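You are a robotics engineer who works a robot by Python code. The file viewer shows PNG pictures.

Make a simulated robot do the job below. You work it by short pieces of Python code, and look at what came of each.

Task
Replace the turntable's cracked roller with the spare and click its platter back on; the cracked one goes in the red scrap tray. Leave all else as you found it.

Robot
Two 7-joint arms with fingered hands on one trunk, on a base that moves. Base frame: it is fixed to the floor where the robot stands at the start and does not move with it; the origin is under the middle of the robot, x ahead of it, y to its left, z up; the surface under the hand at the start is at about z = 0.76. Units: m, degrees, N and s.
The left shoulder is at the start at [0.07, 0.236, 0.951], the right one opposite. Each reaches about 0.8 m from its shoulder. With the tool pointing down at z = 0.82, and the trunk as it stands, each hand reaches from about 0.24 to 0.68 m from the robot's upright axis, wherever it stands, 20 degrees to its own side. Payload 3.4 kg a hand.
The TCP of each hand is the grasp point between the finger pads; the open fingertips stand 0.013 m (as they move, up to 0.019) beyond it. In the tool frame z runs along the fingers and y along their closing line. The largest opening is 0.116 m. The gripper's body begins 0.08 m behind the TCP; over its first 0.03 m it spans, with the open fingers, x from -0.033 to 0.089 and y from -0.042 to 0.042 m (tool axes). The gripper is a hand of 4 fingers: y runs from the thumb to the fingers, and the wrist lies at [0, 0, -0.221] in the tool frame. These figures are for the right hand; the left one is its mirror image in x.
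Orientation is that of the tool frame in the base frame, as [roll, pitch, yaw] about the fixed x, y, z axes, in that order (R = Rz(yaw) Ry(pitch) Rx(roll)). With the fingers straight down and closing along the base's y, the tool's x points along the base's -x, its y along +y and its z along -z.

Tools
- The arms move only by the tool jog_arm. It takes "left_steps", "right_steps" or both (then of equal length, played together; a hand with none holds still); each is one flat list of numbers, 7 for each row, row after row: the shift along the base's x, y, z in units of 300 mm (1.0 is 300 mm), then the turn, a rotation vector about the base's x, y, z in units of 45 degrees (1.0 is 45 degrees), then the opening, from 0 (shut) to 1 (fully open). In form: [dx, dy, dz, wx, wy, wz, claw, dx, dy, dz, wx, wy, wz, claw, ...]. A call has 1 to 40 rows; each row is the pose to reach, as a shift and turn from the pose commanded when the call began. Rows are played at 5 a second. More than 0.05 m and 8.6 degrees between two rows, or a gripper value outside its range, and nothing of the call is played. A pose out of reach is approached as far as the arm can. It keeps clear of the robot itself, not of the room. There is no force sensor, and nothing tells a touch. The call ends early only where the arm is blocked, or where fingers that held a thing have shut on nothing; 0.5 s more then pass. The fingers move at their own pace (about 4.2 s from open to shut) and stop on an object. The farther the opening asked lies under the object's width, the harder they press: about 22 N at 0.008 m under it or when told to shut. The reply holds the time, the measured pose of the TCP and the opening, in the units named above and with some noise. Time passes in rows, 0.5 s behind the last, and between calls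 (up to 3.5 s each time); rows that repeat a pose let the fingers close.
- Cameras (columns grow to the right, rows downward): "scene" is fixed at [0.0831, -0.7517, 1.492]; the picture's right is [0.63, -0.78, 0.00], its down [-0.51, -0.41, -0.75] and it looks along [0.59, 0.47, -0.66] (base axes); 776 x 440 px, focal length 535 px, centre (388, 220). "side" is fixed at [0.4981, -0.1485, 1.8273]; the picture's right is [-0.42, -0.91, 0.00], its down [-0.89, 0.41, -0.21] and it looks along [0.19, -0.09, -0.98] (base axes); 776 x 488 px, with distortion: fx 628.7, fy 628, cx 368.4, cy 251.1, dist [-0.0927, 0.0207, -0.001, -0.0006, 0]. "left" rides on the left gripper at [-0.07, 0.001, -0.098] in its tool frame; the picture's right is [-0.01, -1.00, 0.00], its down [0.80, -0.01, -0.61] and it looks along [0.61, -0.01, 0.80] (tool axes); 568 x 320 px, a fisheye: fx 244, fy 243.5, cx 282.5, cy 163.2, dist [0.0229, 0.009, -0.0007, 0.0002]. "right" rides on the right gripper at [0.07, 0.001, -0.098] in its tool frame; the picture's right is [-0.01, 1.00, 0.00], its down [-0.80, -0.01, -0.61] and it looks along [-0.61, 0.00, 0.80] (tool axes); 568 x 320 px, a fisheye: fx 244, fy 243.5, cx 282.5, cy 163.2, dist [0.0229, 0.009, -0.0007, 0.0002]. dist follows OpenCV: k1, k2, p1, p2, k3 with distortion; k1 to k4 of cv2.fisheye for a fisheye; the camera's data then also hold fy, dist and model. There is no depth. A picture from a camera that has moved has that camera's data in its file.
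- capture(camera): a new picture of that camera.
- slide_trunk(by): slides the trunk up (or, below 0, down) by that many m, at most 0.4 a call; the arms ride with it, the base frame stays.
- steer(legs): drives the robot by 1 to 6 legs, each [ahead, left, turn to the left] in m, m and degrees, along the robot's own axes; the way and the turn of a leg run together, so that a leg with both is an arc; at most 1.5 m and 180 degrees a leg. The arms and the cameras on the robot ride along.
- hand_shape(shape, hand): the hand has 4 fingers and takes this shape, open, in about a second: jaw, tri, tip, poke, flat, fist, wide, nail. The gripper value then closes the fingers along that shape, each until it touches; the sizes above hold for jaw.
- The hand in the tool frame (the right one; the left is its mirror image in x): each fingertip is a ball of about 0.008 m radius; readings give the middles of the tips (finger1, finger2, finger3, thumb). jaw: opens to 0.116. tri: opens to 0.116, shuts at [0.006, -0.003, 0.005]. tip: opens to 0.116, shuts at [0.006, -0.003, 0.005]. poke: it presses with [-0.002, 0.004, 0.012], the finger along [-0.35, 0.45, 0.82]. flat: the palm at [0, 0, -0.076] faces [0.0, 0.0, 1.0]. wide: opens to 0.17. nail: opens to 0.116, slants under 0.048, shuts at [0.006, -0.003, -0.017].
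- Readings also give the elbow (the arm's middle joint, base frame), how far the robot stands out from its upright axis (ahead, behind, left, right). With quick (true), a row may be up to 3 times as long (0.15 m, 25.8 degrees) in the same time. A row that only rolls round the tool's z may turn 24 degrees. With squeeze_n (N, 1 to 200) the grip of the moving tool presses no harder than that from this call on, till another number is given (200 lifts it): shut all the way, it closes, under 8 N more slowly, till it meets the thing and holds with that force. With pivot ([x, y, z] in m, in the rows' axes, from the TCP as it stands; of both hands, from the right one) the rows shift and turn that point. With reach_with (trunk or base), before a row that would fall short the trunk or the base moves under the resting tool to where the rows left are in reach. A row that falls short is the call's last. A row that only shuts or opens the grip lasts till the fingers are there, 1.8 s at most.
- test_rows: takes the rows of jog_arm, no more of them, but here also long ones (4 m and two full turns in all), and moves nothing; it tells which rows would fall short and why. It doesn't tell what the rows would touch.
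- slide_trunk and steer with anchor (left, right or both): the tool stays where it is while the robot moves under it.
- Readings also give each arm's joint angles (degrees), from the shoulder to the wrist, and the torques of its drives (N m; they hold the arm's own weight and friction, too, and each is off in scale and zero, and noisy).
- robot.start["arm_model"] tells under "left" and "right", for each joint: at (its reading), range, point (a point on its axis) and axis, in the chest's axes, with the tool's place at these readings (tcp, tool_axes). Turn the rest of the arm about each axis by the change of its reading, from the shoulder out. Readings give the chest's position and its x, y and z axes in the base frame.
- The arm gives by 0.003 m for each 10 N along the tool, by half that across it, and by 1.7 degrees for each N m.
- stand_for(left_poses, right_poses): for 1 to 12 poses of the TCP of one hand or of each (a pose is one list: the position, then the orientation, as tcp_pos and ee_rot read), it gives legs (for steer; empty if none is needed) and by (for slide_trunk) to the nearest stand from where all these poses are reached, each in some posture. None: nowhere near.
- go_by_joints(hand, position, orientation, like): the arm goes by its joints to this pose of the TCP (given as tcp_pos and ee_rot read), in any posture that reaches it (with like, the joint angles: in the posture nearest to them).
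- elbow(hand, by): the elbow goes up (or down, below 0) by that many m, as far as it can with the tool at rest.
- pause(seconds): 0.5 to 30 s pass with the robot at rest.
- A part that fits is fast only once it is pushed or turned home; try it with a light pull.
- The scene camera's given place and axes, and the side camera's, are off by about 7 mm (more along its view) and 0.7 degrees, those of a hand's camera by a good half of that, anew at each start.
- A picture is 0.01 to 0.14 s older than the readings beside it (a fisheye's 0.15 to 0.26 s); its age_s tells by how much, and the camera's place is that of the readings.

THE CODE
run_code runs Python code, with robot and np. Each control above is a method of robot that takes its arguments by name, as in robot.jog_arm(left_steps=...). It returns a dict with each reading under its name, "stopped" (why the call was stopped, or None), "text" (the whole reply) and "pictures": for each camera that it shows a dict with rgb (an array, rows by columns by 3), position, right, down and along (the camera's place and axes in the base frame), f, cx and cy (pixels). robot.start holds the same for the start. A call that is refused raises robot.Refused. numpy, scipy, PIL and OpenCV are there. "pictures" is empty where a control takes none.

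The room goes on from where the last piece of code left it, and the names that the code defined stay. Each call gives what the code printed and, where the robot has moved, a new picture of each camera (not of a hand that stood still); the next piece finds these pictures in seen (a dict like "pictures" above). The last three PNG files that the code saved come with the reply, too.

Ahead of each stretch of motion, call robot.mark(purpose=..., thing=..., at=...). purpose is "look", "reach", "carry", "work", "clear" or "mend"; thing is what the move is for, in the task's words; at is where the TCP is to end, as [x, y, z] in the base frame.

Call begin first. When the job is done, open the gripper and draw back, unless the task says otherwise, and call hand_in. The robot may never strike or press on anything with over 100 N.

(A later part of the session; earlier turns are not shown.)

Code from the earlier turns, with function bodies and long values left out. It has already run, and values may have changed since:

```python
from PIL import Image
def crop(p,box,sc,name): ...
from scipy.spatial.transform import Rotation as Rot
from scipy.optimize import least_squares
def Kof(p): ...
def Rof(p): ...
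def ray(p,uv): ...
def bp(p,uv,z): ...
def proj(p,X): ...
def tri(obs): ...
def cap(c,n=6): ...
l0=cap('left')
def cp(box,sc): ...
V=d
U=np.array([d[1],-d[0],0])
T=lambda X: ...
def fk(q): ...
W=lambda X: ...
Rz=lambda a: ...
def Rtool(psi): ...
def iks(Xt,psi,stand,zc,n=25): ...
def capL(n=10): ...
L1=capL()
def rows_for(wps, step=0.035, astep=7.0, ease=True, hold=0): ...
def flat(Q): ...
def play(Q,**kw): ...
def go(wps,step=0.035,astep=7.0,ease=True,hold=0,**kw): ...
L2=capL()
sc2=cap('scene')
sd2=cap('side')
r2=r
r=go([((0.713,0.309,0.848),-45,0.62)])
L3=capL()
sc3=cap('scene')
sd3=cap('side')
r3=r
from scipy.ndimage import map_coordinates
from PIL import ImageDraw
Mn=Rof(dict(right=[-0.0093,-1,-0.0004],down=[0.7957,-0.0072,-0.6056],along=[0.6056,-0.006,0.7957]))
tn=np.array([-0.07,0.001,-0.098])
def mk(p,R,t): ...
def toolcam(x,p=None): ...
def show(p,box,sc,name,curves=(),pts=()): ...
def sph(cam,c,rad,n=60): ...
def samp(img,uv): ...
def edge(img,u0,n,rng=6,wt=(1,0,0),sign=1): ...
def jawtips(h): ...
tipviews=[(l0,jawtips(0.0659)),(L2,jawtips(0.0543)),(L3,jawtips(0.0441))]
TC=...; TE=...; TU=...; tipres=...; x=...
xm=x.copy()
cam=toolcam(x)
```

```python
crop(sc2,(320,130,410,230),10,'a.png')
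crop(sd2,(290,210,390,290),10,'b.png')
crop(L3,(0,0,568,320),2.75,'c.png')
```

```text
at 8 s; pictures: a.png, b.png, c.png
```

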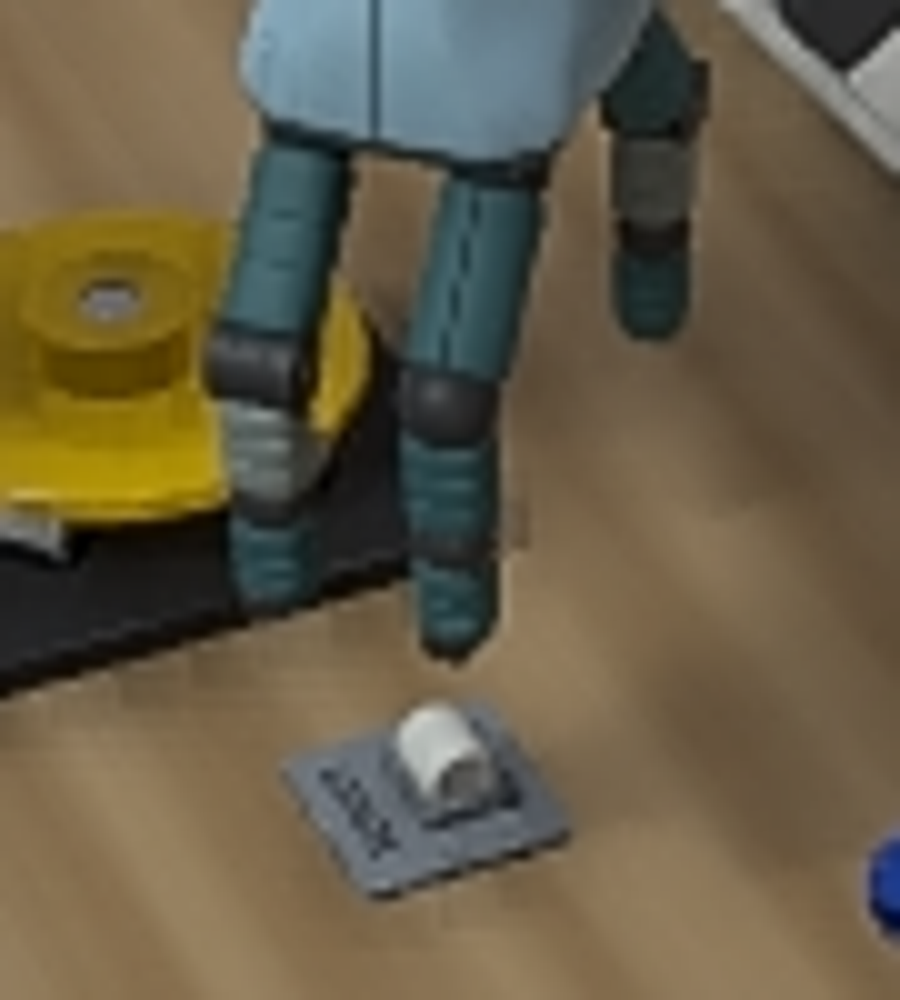

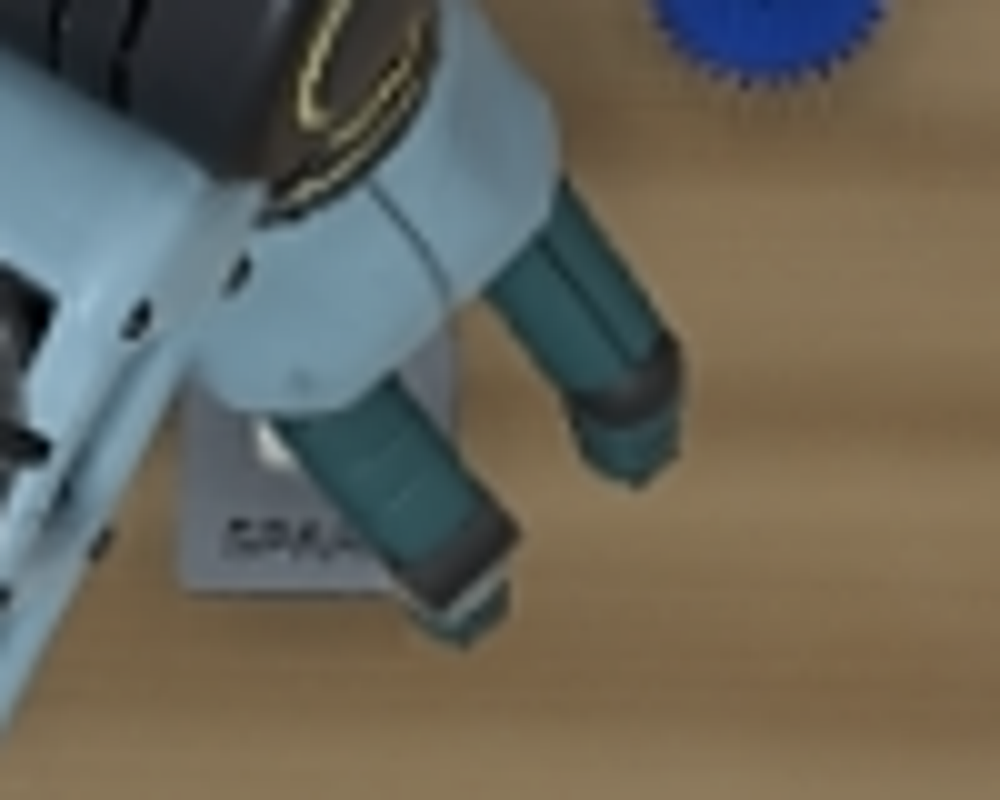

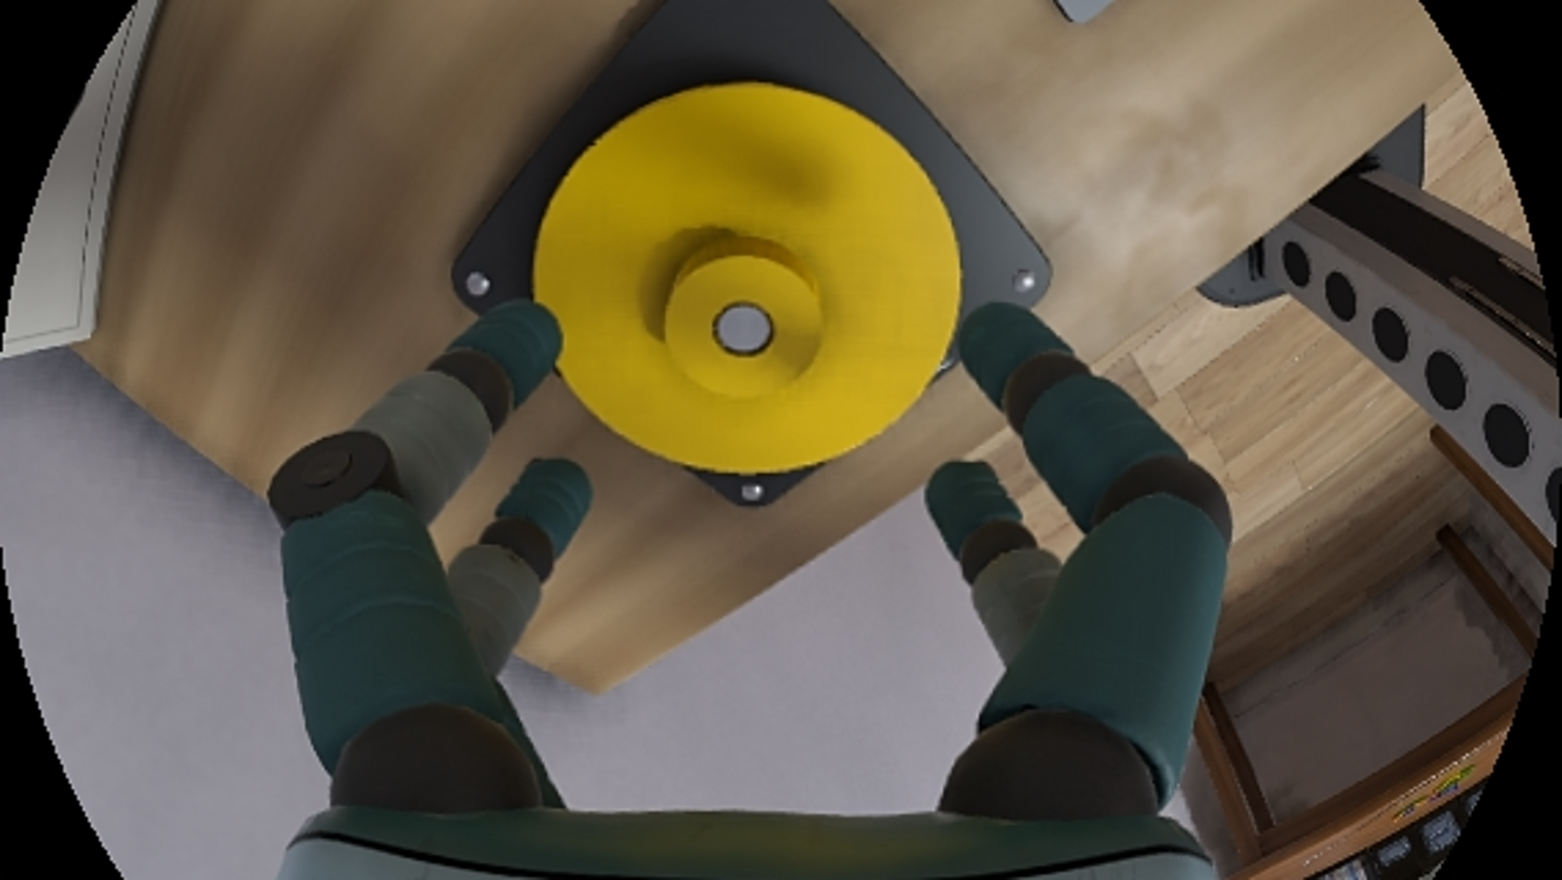

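```python
TM=np.stack([U,V,[0,0,1]],0)
def tcam(p): return mk(p,TM@Rof(p),TM@p['position'])
def toolpose(p,r=None):
    R=TM@Rof(p)@Mn.T;t=TM@p['position']-R@tn
    if r is not None:
        R=Rot.from_matrix([R,TM@Rot.from_euler('xyz',r['left_ee_rot'],degrees=True).as_matrix()]).mean().as_matrix();t=(t+T(r['left_tcp_pos']))/2
    return R,t
r1=dict(left_ee_rot=[180.0,-0.2,132.2],left_tcp_pos=[0.6398,-0.4928,0.9104])
HV={'L1':(L1,toolpose(L1,r1)),'L2':(L2,toolpose(L2,r2)),'L3':(L3,toolpose(L3,r3))}
FX={'sc':tcam(sc3),'sd':tcam(sd3)}
OB=[]
def add(v,f,**k):
    for n,xy in k.items(): OB.append((v,n,f(*xy)))
add('L1',cp((30,10),4),gBL=(783,561),gBR=(1279,392),gFL=(858,681),h1=(974,623),h2=(1072,611),h3=(1188,595),org=(1013,130),blu=(270,520),p1=(176,373),p2=(243,313),p3=(325,246),sBR=(166,713),sBL=(80,765),spin=(163,869),corner=(174,957))
add('sd',cp((340,140),5),gBL=(593,595),gBR=(1041,601),gFL=(596,745),gFR=(1047,749),h1=(767,659),h2=(856,654),h3=(958,651),org=(915,331),blu=(134,323),p1=(292,133),p2=(396,134),p3=(500,136))
add('sc',cp((370,190),5),gBL=(219,477),gBR=(444,808),gFL=(88,527),gFR=(303,871),h1=(226,557),h2=(268,604),h3=(318,659),org=(620,594),blu=(239,123),p1=(432,88),p2=(479,140),p3=(529,196))
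add('sd',cp((190,210),8),sFR=(657,684),sBR=(681,156),sFL=(117,677),sBL=(154,151),spin=(367,380))
add('sc',cp((285,110),9),sFR=(283,756),sBR=(728,629),sFL=(128,504))
add('sc',cp((320,130),10),spin=(108,299))
add('L2',cp((140,110),7),sBR=(340,170),sFR=(952,608),spin=(402,765))
add('L3',cp((140,0),4.5),sBL=(152,464),sFL=(601,803),sFR=(1046,459),spin=(587,538))
add('L3',cp((0,0),2.75),corner=(598,695))
add('sd',cp((0,0),2),corner=(208,647))
TO=[('sc','L2',np.array([-0.019,0.0543,0.005]),cp((320,130),10)(651,303)),('sc','L2',np.array([-0.019,-0.0543,0.005]),cp((320,130),10)(457,617)),('sc','L2',np.array([0.019,-0.0543,0.005]),cp((320,130),10)(274,572)),('sc','L3',np.array([-0.019,0.0441,0.005]),cp((285,110),9)(537,248))]
keep=np.array([ (abs(t[1][1])-abs(bp(toolcam(xm),t[2],0.005)[1]))>-0.001 for t in TE]) & (abs(tipres(xm))<1.5)
TC=TC[keep];TU=TU[keep];TE=[t for t,k in zip(TE,keep) if k]
def adj(c,d): return mk(c,Rot.from_rotvec(d[3:6]).as_matrix()@Rof(c),c['position']+d[:3])
def handcam(p,Rt,x):
    c=toolcam(x,p);return mk(p,Rt[0]@Rof(c),Rt[1]+Rt[0]@c['position'])
def BA(tipsig=2.0):
    names=sorted({o[1] for o in OB});hv=list(HV)
    def unpack(z):
        x=z[:7];cams={'sc':adj(FX['sc'],z[7:13]),'sd':adj(FX['sd'],z[13:19])};tp={}
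        for i,v in enumerate(hv):
            d=z[19+6*i:25+6*i];R,t=HV[v][1];tp[v]=(Rot.from_rotvec(d[3:]).as_matrix()@R,t+d[:3]);cams[v]=handcam(HV[v][0],tp[v],x)
        return x,cams,tp,dict(zip(names,z[19+6*len(hv):].reshape(-1,3)))
    z=np.zeros(19+6*len(hv)+3*len(names));z[6]=0.008
    _,cams,_,_=unpack(z)
    z[19+6*len(hv):]=np.concatenate([tri([(cams[v],u) for v,m,u in OB if m==n])[0] for n in names])
    byv={v:[(n,u) for w,n,u in OB if w==v] for v in cams}
    def res(z):
        x,cams,tp,P=unpack(z)
        o=[((proj(cams[v],[P[n] for n,u in l])-np.array([u for n,u in l]))/(0.3 if v in FX else 0.45)).ravel() for v,l in byv.items() if l]
        o+=[(proj(cams[c],tp[v][0]@X+tp[v][1])-u)/0.5 for c,v,X,u in TO]
        o+=[tipres(x)/tipsig,x[:3]/0.003,x[3:6]/0.006,[(x[6]-0.008)/0.0003],z[7:10]/0.007,z[10:13]/0.01,z[13:16]/0.007,z[16:19]/0.01]
        o+=[(z[19:19+6*len(hv)].reshape(-1,6)/np.r_[[0.0006]*3,[0.0015]*3]).ravel()]
        zs=np.array([P[n][2] for n in ['sBL','sBR','sFL','sFR']]);zg=np.array([P[n][2] for n in ['gBL','gBR','gFL','gFR']])
        o+=[(zs-zs.mean())/0.0001,(zg-zg.mean())/0.0001,(np.mean([P[n] for n in ['sBL','sBR','sFL','sFR']],0)-P['spin'])[:2]/0.0002]
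        return np.concatenate(o)
    s=least_squares(res,z,x_scale=0.001,loss='soft_l1',f_scale=2)
    x,cams,tp,P=unpack(s.x);sd=np.sqrt(np.diag(np.linalg.inv(s.jac.T@s.jac)))
    print('mount',x*1000,'\n sd',sd[:7]*1000,'\nscene',s.x[7:13]*1000,'\nside',s.x[13:19]*1000)
    for v,l in byv.items():
        if l: print(v,'rms',np.sqrt(np.mean((proj(cams[v],[P[n] for n,u in l])-np.array([u for n,u in l]))**2)).round(2))
    print('tips',tipres(x).std(),[(proj(cams[c],tp[v][0]@X+tp[v][1])-u).round(1) for c,v,X,u in TO])
    print(s.x[19:19+6*len(hv)].reshape(-1,6)*1000)
    for i,n in enumerate(names): print(n,P[n],(sd[19+6*len(hv)+3*i:][:3]*1000).round(1))
    return x,cams,tp,P
xm,cams,tp,P=BA()
```

```text
mount [-4.9081 -3.7533 -2.068   4.4078  5.6476 -0.419   7.7997] 
 sd [0.4061 0.3772 0.5881 2.2356 3.4129 1.7595 0.172 ] 
scene [ 5.4761  7.5512 -3.2431 -3.7073  1.285  -8.3536] 
side [-0.0883 -0.0593  2.3533 -0.3538  1.9678  1.8695]
sc rms 0.14
sd rms 0.11
L1 rms 0.24
L2 rms 0.11
L3 rms 0.09
tips 0.6301179709976448 [array([0.1, 0.3]), array([ 0.2, -0.4]), array([ 0.2, -0.1]), array([-0.1,  0.2])]
[[ 0.2027 -0.0914  0.0162  0.0477  0.0543 -0.6343]
 [-0.4407  0.3231  0.104   0.4338 -0.1536  0.0176]
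 [ 0.179  -0.2763 -0.1142 -0.4001 -0.0661  0.3776]]
blu [0.8209 0.094  0.7742] [0.7 0.7 1. ]
corner [0.605  0.5455 0.7568] [1.1 1.6 1.7]
gBL [ 0.7288 -0.0666  0.7648] [0.7 0.6 0.9]
gBR [ 0.7292 -0.2232  0.7648] [0.9 0.7 0.9]
gFL [ 0.6762 -0.067   0.7648] [0.8 0.7 0.9]
gFR [ 0.6771 -0.2238  0.7648] [1.  0.8 0.9]
h1 [ 0.7027 -0.121   0.7915] [0.8 0.7 1.1]
h2 [ 0.703  -0.1499  0.7993] [0.8 0.7 1. ]
h3 [ 0.7031 -0.1821  0.8078] [0.8 0.7 1. ]
org [ 0.8236 -0.1799  0.7744] [0.8 0.7 1.2]
p1 [0.8776 0.0412 0.8134] [0.7 0.7 1. ]
p2 [0.8778 0.0058 0.8136] [0.7 0.7 1. ]
p3 [ 0.8778 -0.0296  0.8138] [0.7 0.7 1. ]
sBL [0.7733 0.3686 0.7699] [0.7 0.9 0.9]
sBR [0.7743 0.2527 0.7699] [0.6 0.7 0.9]
sFL [0.6575 0.3683 0.7699] [0.8 0.9 0.9]
sFR [0.6582 0.2524 0.7699] [0.7 0.7 0.9]
spin [0.7159 0.3105 0.805 ] [0.6 0.7 0.9]
at 8 s; pictures: none, as the robot has not moved
```

```python
def circ(c,r,z,a0=0,a1=360,n=90):
    t=np.radians(np.linspace(a0,a1,n));return np.c_[c[0]+r*np.cos(t),c[1]+r*np.sin(t),np.full(n,z)]
def fitc(obs,c,r0,z0,free=False):
    def f(z):
        cc=z[2:4] if free else c[:2]
        return np.array([np.linalg.norm(bp(cam,u,z[1])[:2]-cc)-z[0] for cam,u in obs])*1000
    s=least_squares(f,[r0,z0]+(list(c[:2]) if free else []),x_scale=0.001);return s.x,s.fun.round(2)
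a=cp((140,0),4.5);b=cp((140,110),7);c3=cams['L3'];c2=cams['L2'];C0=P['spin'].copy()
rim=fitc([(c3,a(244,450)),(c3,a(942,450)),(c3,a(595,776)),(c3,a(590,134)),(c2,b(550,906)),(c2,b(783,720)),(c2,b(83,600)),(c2,b(550,467))],C0,0.054,0.79);print('rim',rim)
ht=fitc([(c3,a(458,530)),(c3,a(715,530)),(c3,a(587,419)),(c3,a(587,654)),(c2,b(380,685)),(c2,b(522,780)),(c2,b(430,849))],C0,0.018,0.805);print('hubtop',ht)
hb=fitc([(c3,a(590,386)),(c2,b(400,621)),(c2,b(500,656))],C0,0.018,0.79);print('hubbot',hb)
for nm,cam,p,box,sc in [('a.png',c3,L3,(140,0,440,240),4.5),('b.png',c2,L2,(140,110,300,250),7),('c.png',cams['sc'],sc3,(285,110,395,230),9)]:
    show(p,box,sc,nm,[proj(cam,circ(C0,*k)) for k in [rim[0],ht[0],(ht[0][0],rim[0][1]),(rim[0][0],rim[0][1]-0.005)]])
```

```text
rim (array([0.0563, 0.7915]), array([-0.76, -0.39,  0.19,  0.09,  0.18,  0.4 ,  0.2 ,  0.1 ]))
hubtop (array([0.0192, 0.8061]), array([-0.47, -0.44, -0.04,  0.45,  0.58, -0.31,  0.23]))
hubbot (array([0.0193, 0.7929]), array([-0.02, -0.22,  0.25]))
at 8 s; pictures: a.png, b.png, c.png
```

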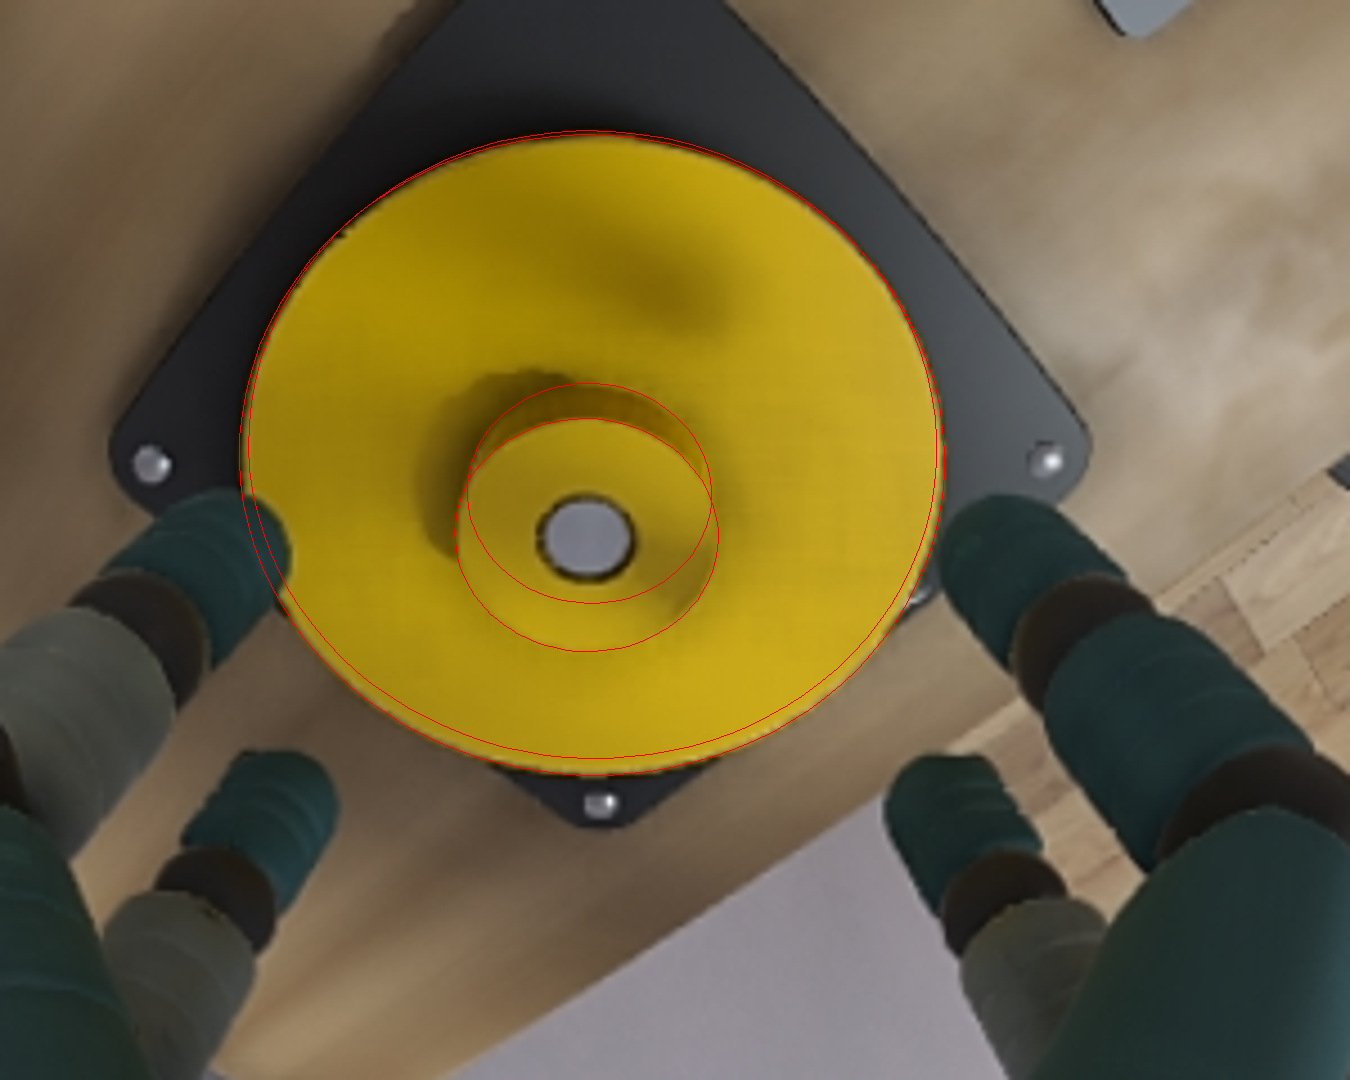

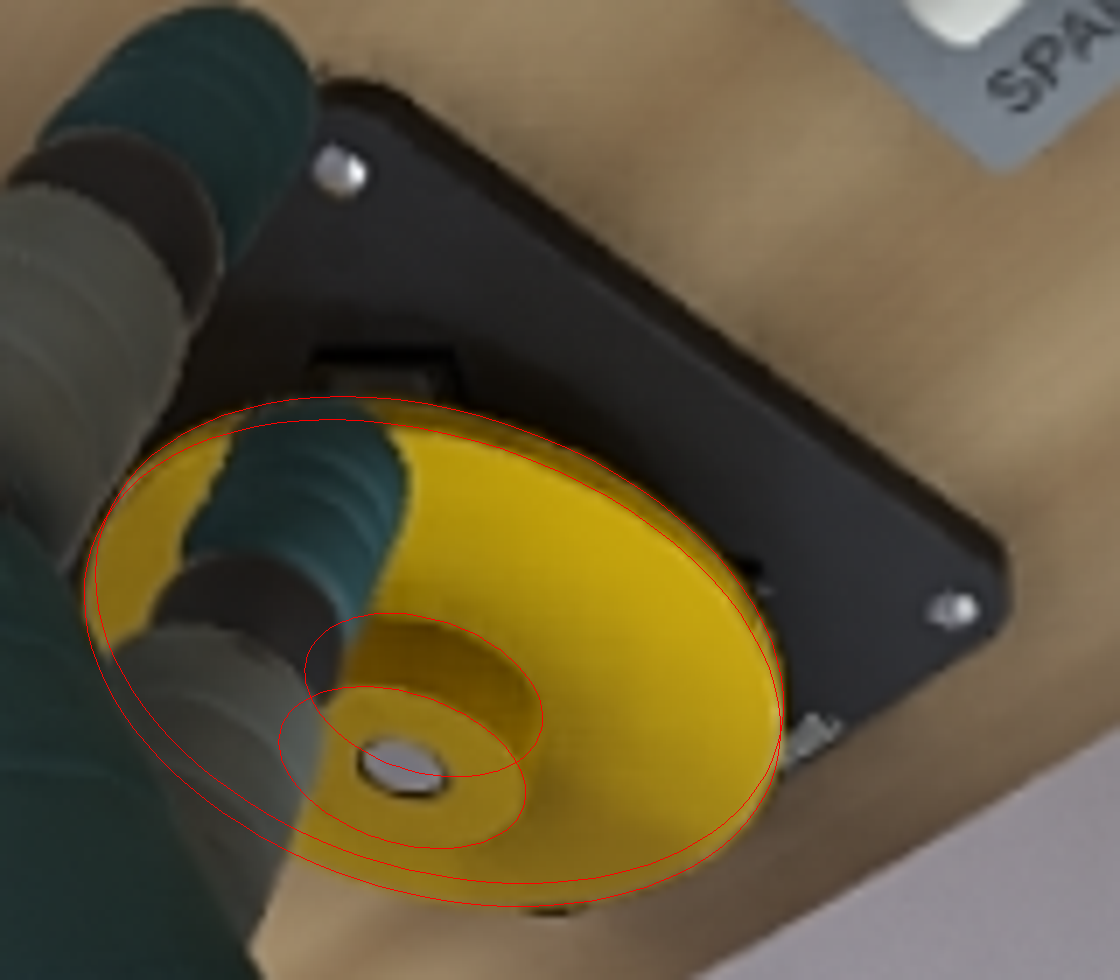

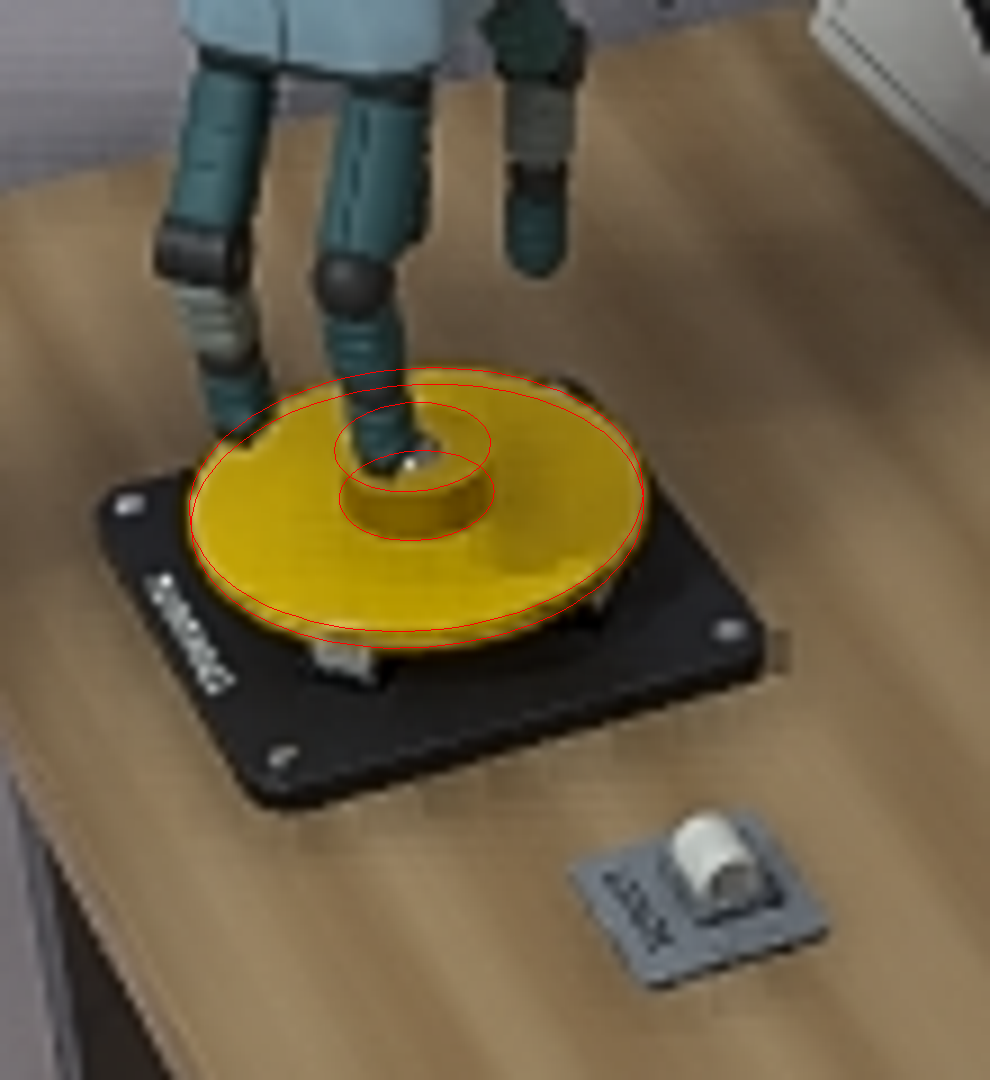

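```python
def mark(purpose,thing,p): robot.mark(purpose=purpose,thing=thing,at=[round(float(v),4) for v in W(p)])
G=np.array([0.716,0.3105,0.8062])
mark('reach','platter',G)
Q=rows_for([((0.7157,0.3103,0.826),-45,0.47),(G,-45,0.36)],step=0.009)
Q=np.vstack([Q,np.r_[G,-45,0.0]])
r=play(Q); r4=r
L4=capL();sc4=cap('scene')
print(toolpose(L4,r)[1])
crop(L4,(120,20,450,290),4,'a.png');crop(sc4,(285,110,395,230),9,'b.png')
```

```text
rows 7 stopped None | cmd [0.716  0.3105 0.8062] -45.0 | is [0.7154 0.3103 0.8059] [-179.9, -0.3, 109.0] w 0.0183
  q [75.5, 116.8, -68.9, 94.6, 97.1, -97.6, 46.3] tq [1.67, 2.69, 7.96, -0.71, 0.03, -0.31, 0.0] elbow [0.4146 0.2843 0.9848] chest z 0.9514
  tips [[-0.0189, 0.0156, 0.0042], [0.0191, 0.0169, 0.0046], [0.0195, -0.0163, 0.0038], [-0.0193, -0.0137, 0.0027]]
[0.7153 0.31   0.8062]
at 12 s; pictures: scene, left, side, a.png, b.png
```

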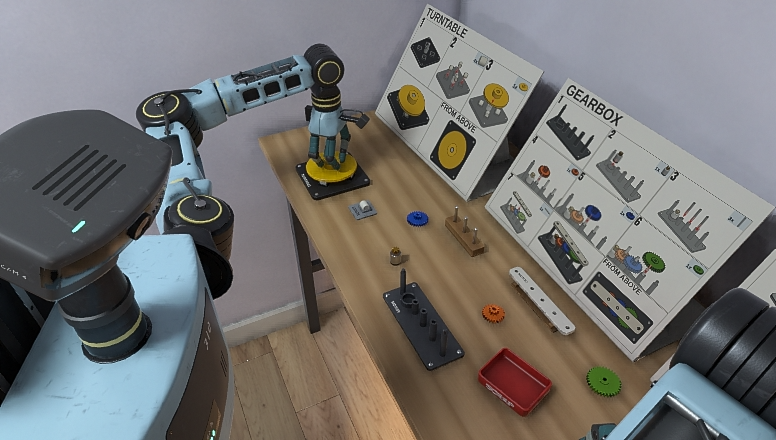

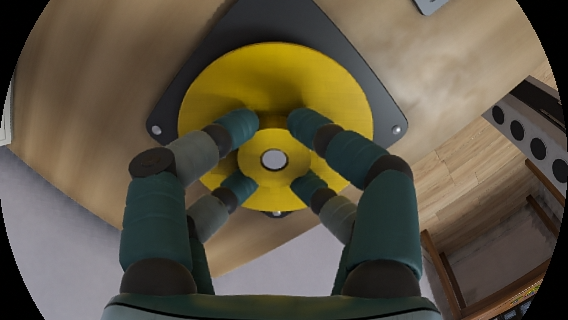

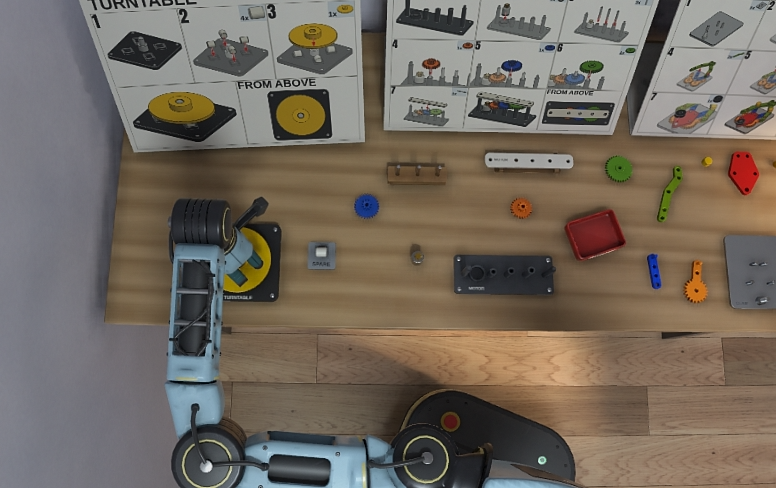

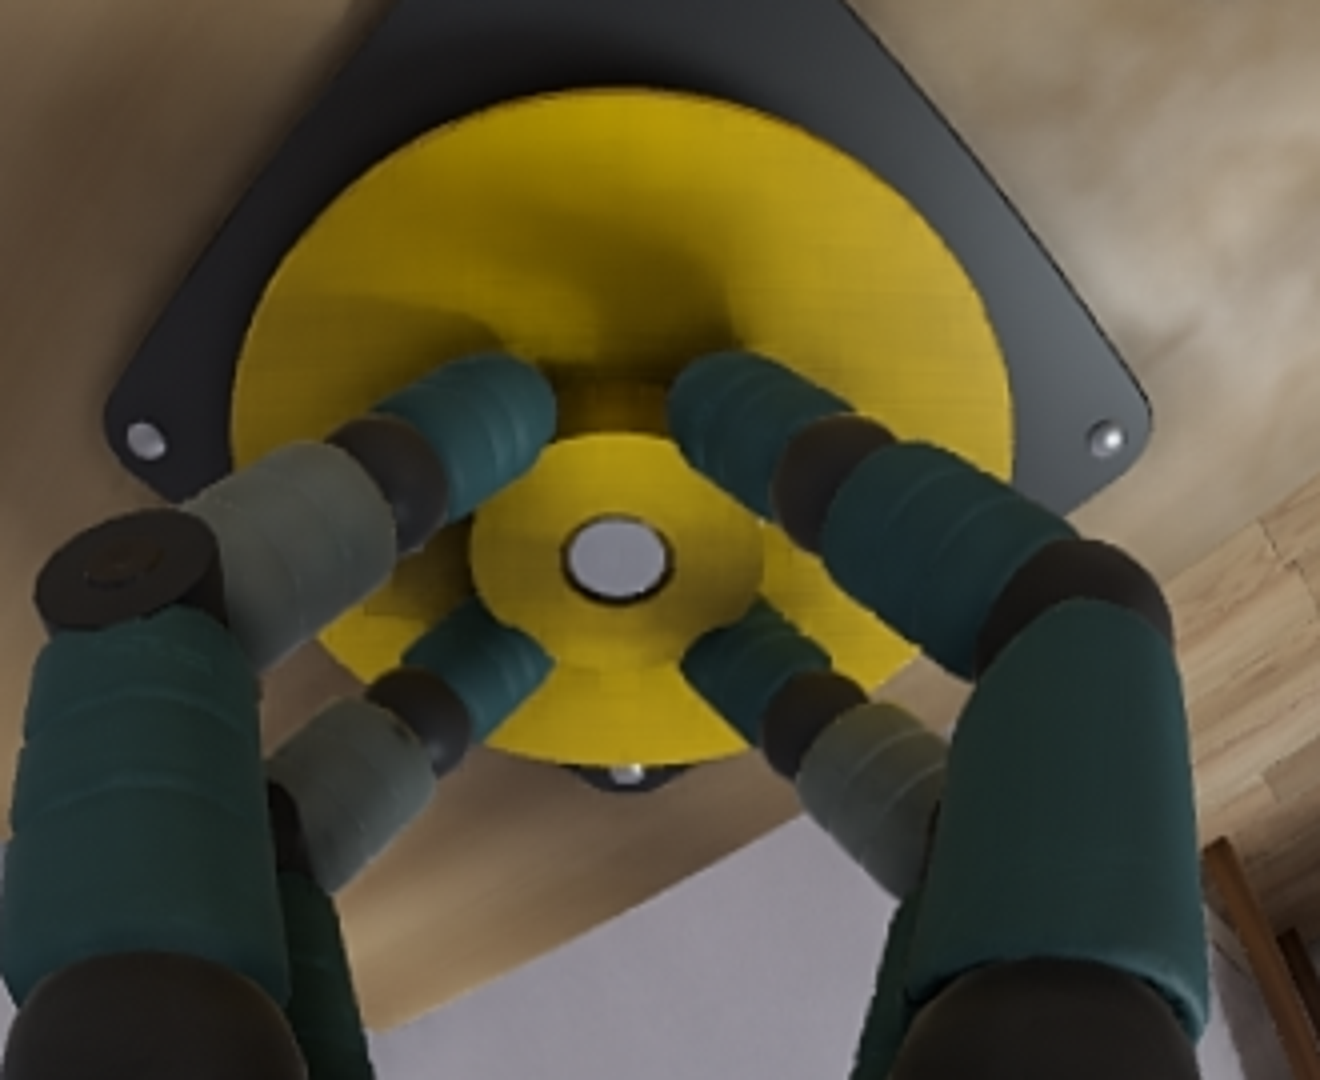

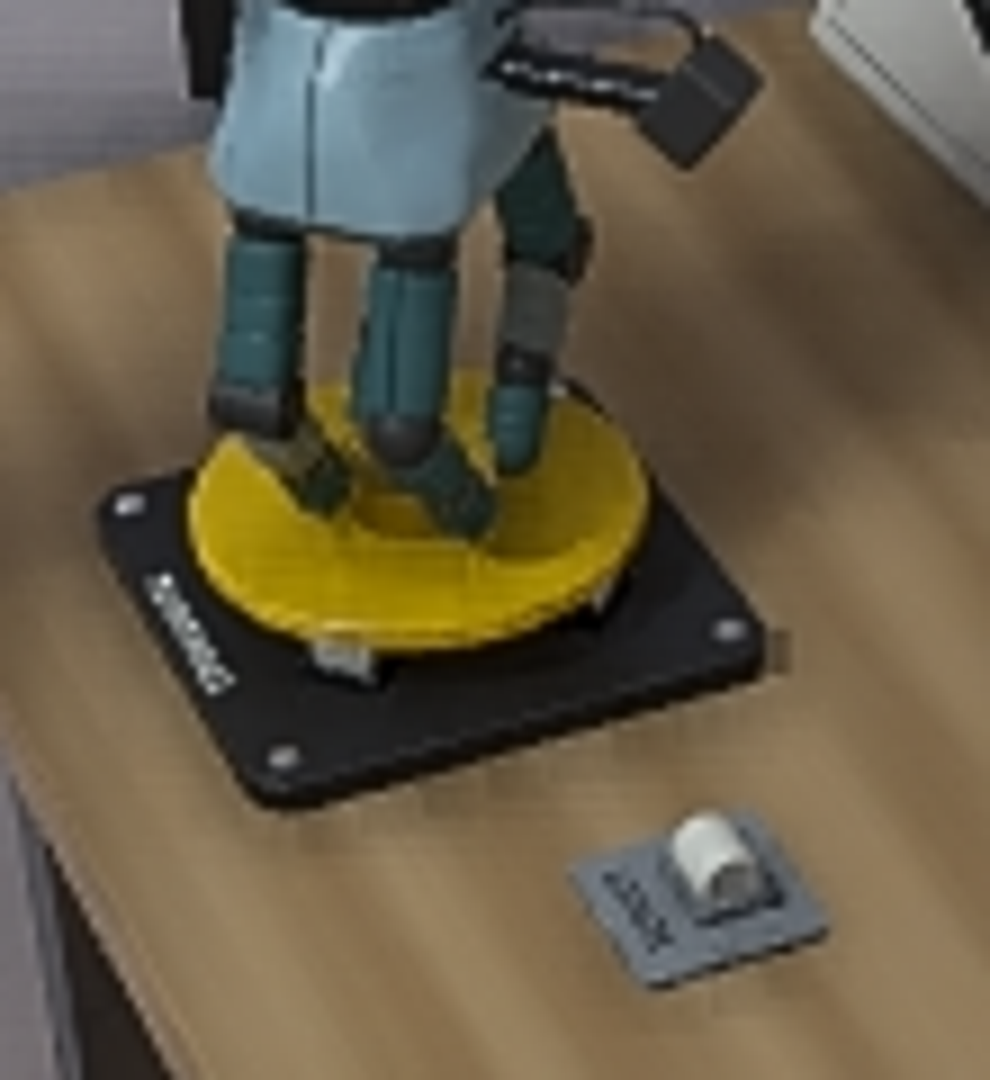

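```python
mark('work','platter',G+[0,0,0.036])
r=play([np.r_[G+[0,0,d],-45,0] for d in [0.002,0.0045,0.007,0.010,0.014,0.019,0.025,0.031,0.036]]); r5=r
L5=capL();sc5=cap('scene')
print(toolpose(L5,r)[1])
crop(L5,(120,20,450,290),4,'a.png');crop(sc5,(285,110,395,230),9,'b.png')
```

```text
rows 9 stopped None | cmd [0.716  0.3105 0.8422] -45.0 | is [0.7142 0.3096 0.8416] [-179.8, -0.2, 109.0] w 0.0164
  q [75.0, 115.3, -62.1, 92.0, 97.0, -104.0, 46.0] tq [1.84, 3.28, 6.28, 0.02, 0.03, -0.21, -0.03] elbow [0.4196 0.2845 0.9905] chest z 0.9515
  tips [[-0.0191, 0.0183, 0.0054], [0.019, 0.0073, 0.0021], [0.0187, -0.0074, 0.0013], [-0.02, -0.0158, 0.0045]]
[0.7145 0.31   0.8416]
at 16 s; pictures: scene, left, side, a.png, b.png
```

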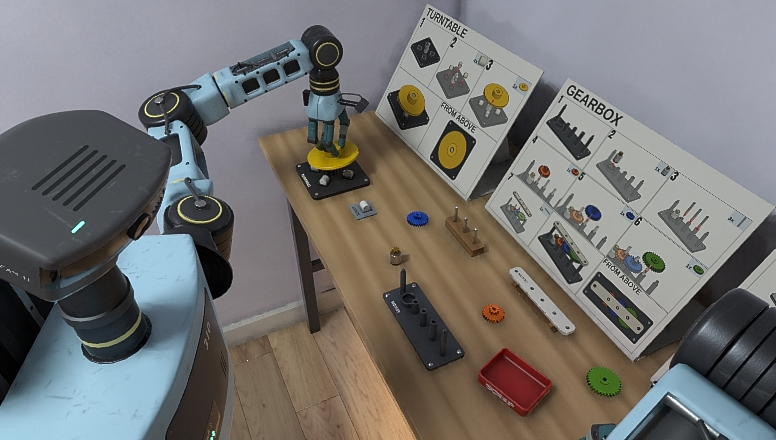

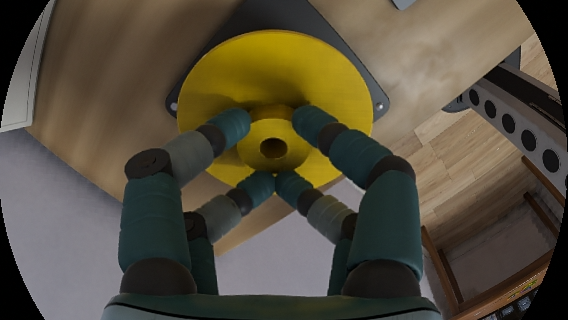

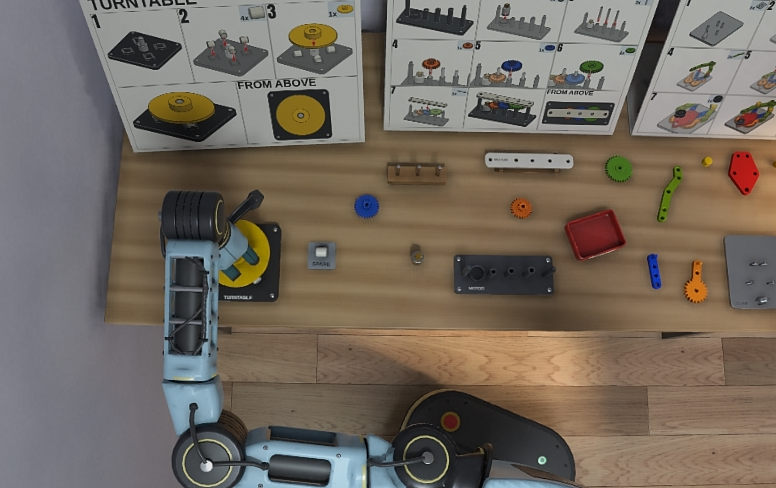

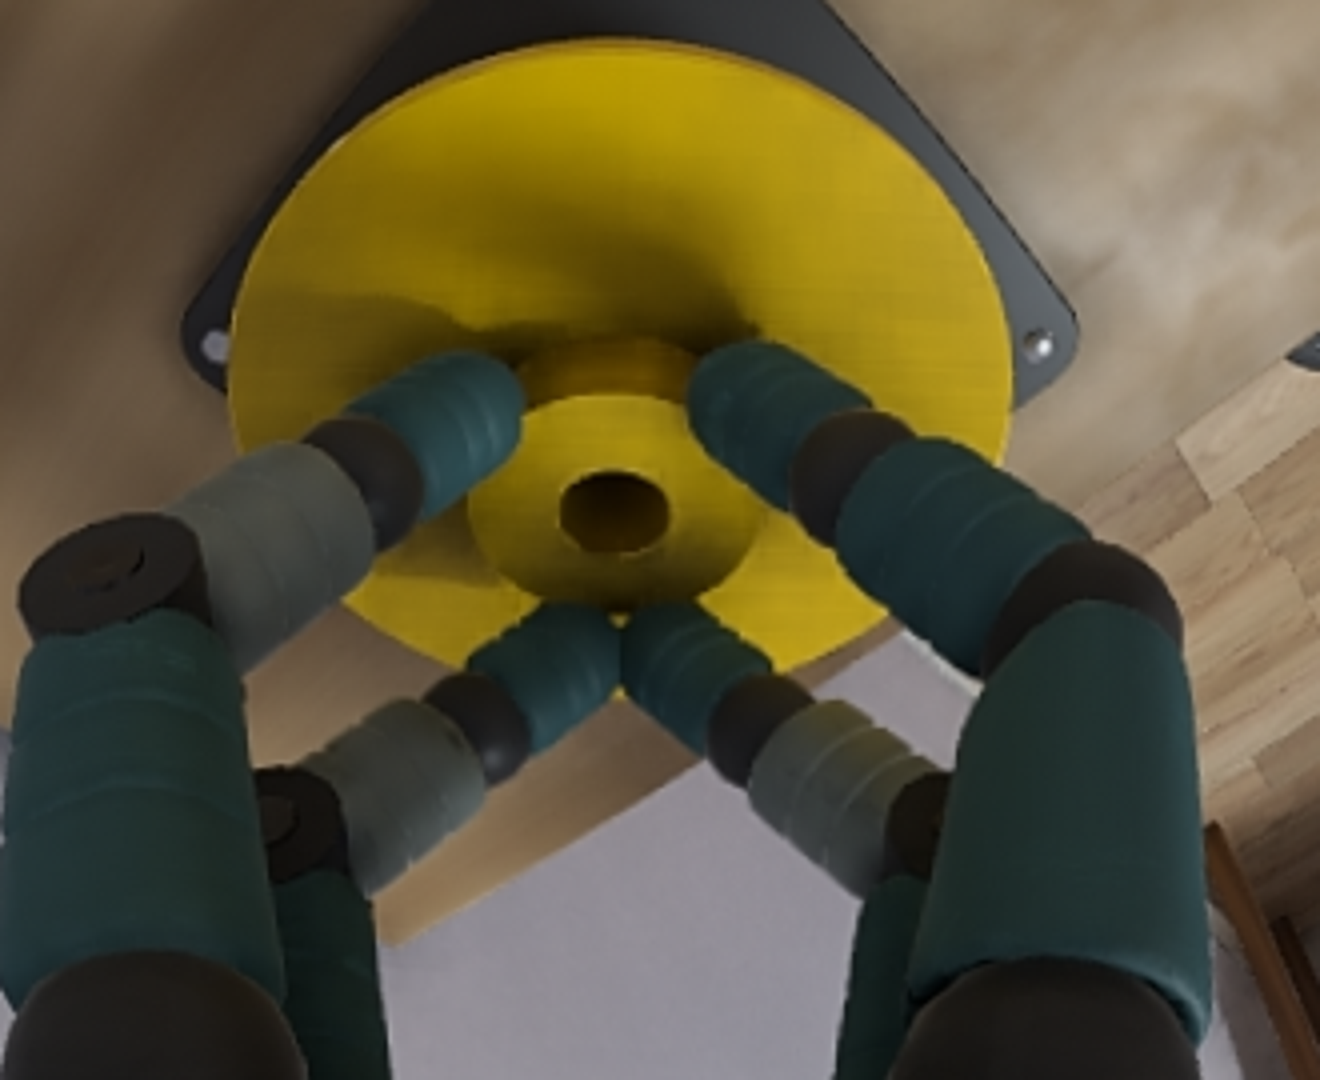

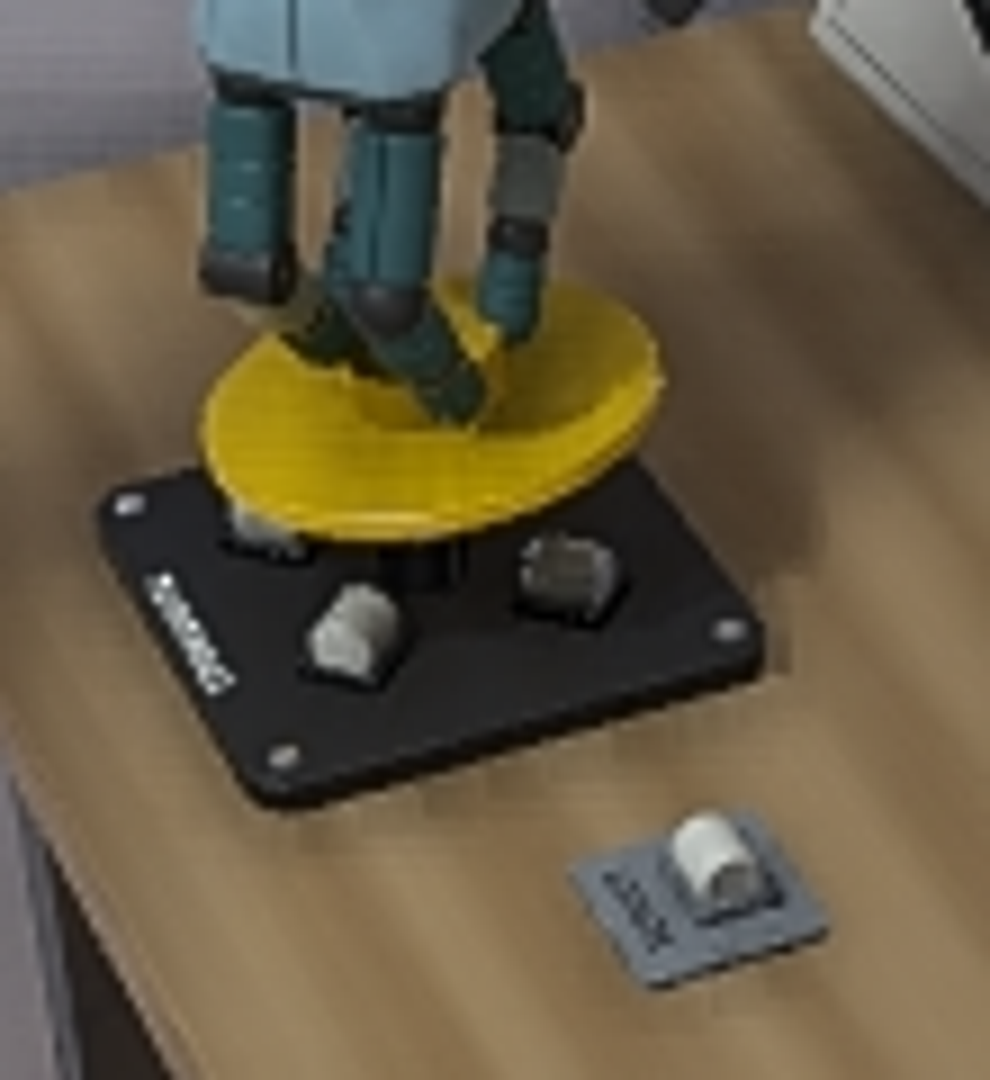

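```python
def nrm(a,b): n=np.array([a,b,1.]);return n/np.linalg.norm(n)
def circ3(c,n,r,k=90):
    e1=np.cross([0,1,0],n);e1/=np.linalg.norm(e1);e2=np.cross(n,e1);t=np.linspace(0,2*np.pi,k)
    return c+r*(np.outer(np.cos(t),e1)+np.outer(np.sin(t),e2))
PM={'hole':(0.0068,0.0),'hub':(0.019,0.0),'rimT':(0.056,-0.014),'rimB':(0.056,-0.0195)}
def fitplat(obs,c0,n0=(0,0)):
    def f(z):
        n=nrm(*z[3:5]);o=[]
        for cam,k,u,w in obs:
            r_,h=PM[k];c=z[:3]+h*n;d=ray(cam,u)[0];X=cam['position']+d*((c-cam['position'])@n)/(d@n)
            o.append((np.linalg.norm(X-c)-r_)*1000*w)
        return np.array(o)
    s=least_squares(f,np.r_[c0,n0],x_scale=[.001]*3+[.02]*2,loss='soft_l1',f_scale=0.5);return s.x[:3],nrm(*s.x[3:5]),s.fun
def platcurves(cam,c,n): return [proj(cam,circ3(c+h*n,n,r_)) for r_,h in PM.values()]
tp5=toolpose(L5,r5);c5=handcam(L5,tp5,xm);a=cp((120,20),4);b=cp((285,110),9);cs=cams['sc']
obs=[(c5,'hole',a(*u),1) for u in [(559,512),(670,512),(614,470),(614,554)]]+[(c5,'hub',a(*u),1) for u in [(612,395),(469,510),(615,612)]]+[(c5,'rimT',a(*u),1) for u in [(229,380),(1014,380),(620,50),(400,640),(830,652)]]+[(c5,'rimB',a(620,38),1)]+[(cs,'rimB',b(380,541),.5),(cs,'rimT',b(200,425),.5),(cs,'rimT',b(662,362),.5),(cs,'rimT',b(600,295),.5)]
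c,n,f=fitplat(obs,[0.72,0.306,0.84]);print(c,n,np.degrees(np.arccos(n[2])),f.round(1)); print('rel to tcp',c-tp5[1],'lowest',circ3(c-0.02*n,n,0.056)[:,2].min(),'bottom centre',c-0.02*n-tp5[1])
show(L5,(120,20,450,290),4,'a.png',platcurves(c5,c,n));show(sc5,(285,110,395,230),9,'b.png',platcurves(cs,c,n))
print('board',bp(cams['sd'],[(134,152),(250,147),(365,142)],0.76))
show(sd3,(80,100,440,340),4,'c.png',[proj(cams['sd'],circ((0.85,0.205),0.056,0.76))])
```

```text
[0.7181 0.3076 0.8372] [-0.0798  0.0884  0.9929] 6.8405036137989015 [ 0.4  0.3  0.6  0.2 -0.3 -0.  -0.6 -0.2 -0.  -0.3  0.   0.2 -0.2  0.1
 -0.1  1.   0.4]
rel to tcp [ 0.0036 -0.0024 -0.0043] lowest 0.8107181043530668 bottom centre [ 0.0052 -0.0042 -0.0242]
board [[0.9172 0.5203 0.76  ]
 [0.9291 0.3071 0.76  ]
 [0.942  0.0988 0.76  ]]
at 16 s; pictures: a.png, b.png, c.png
```

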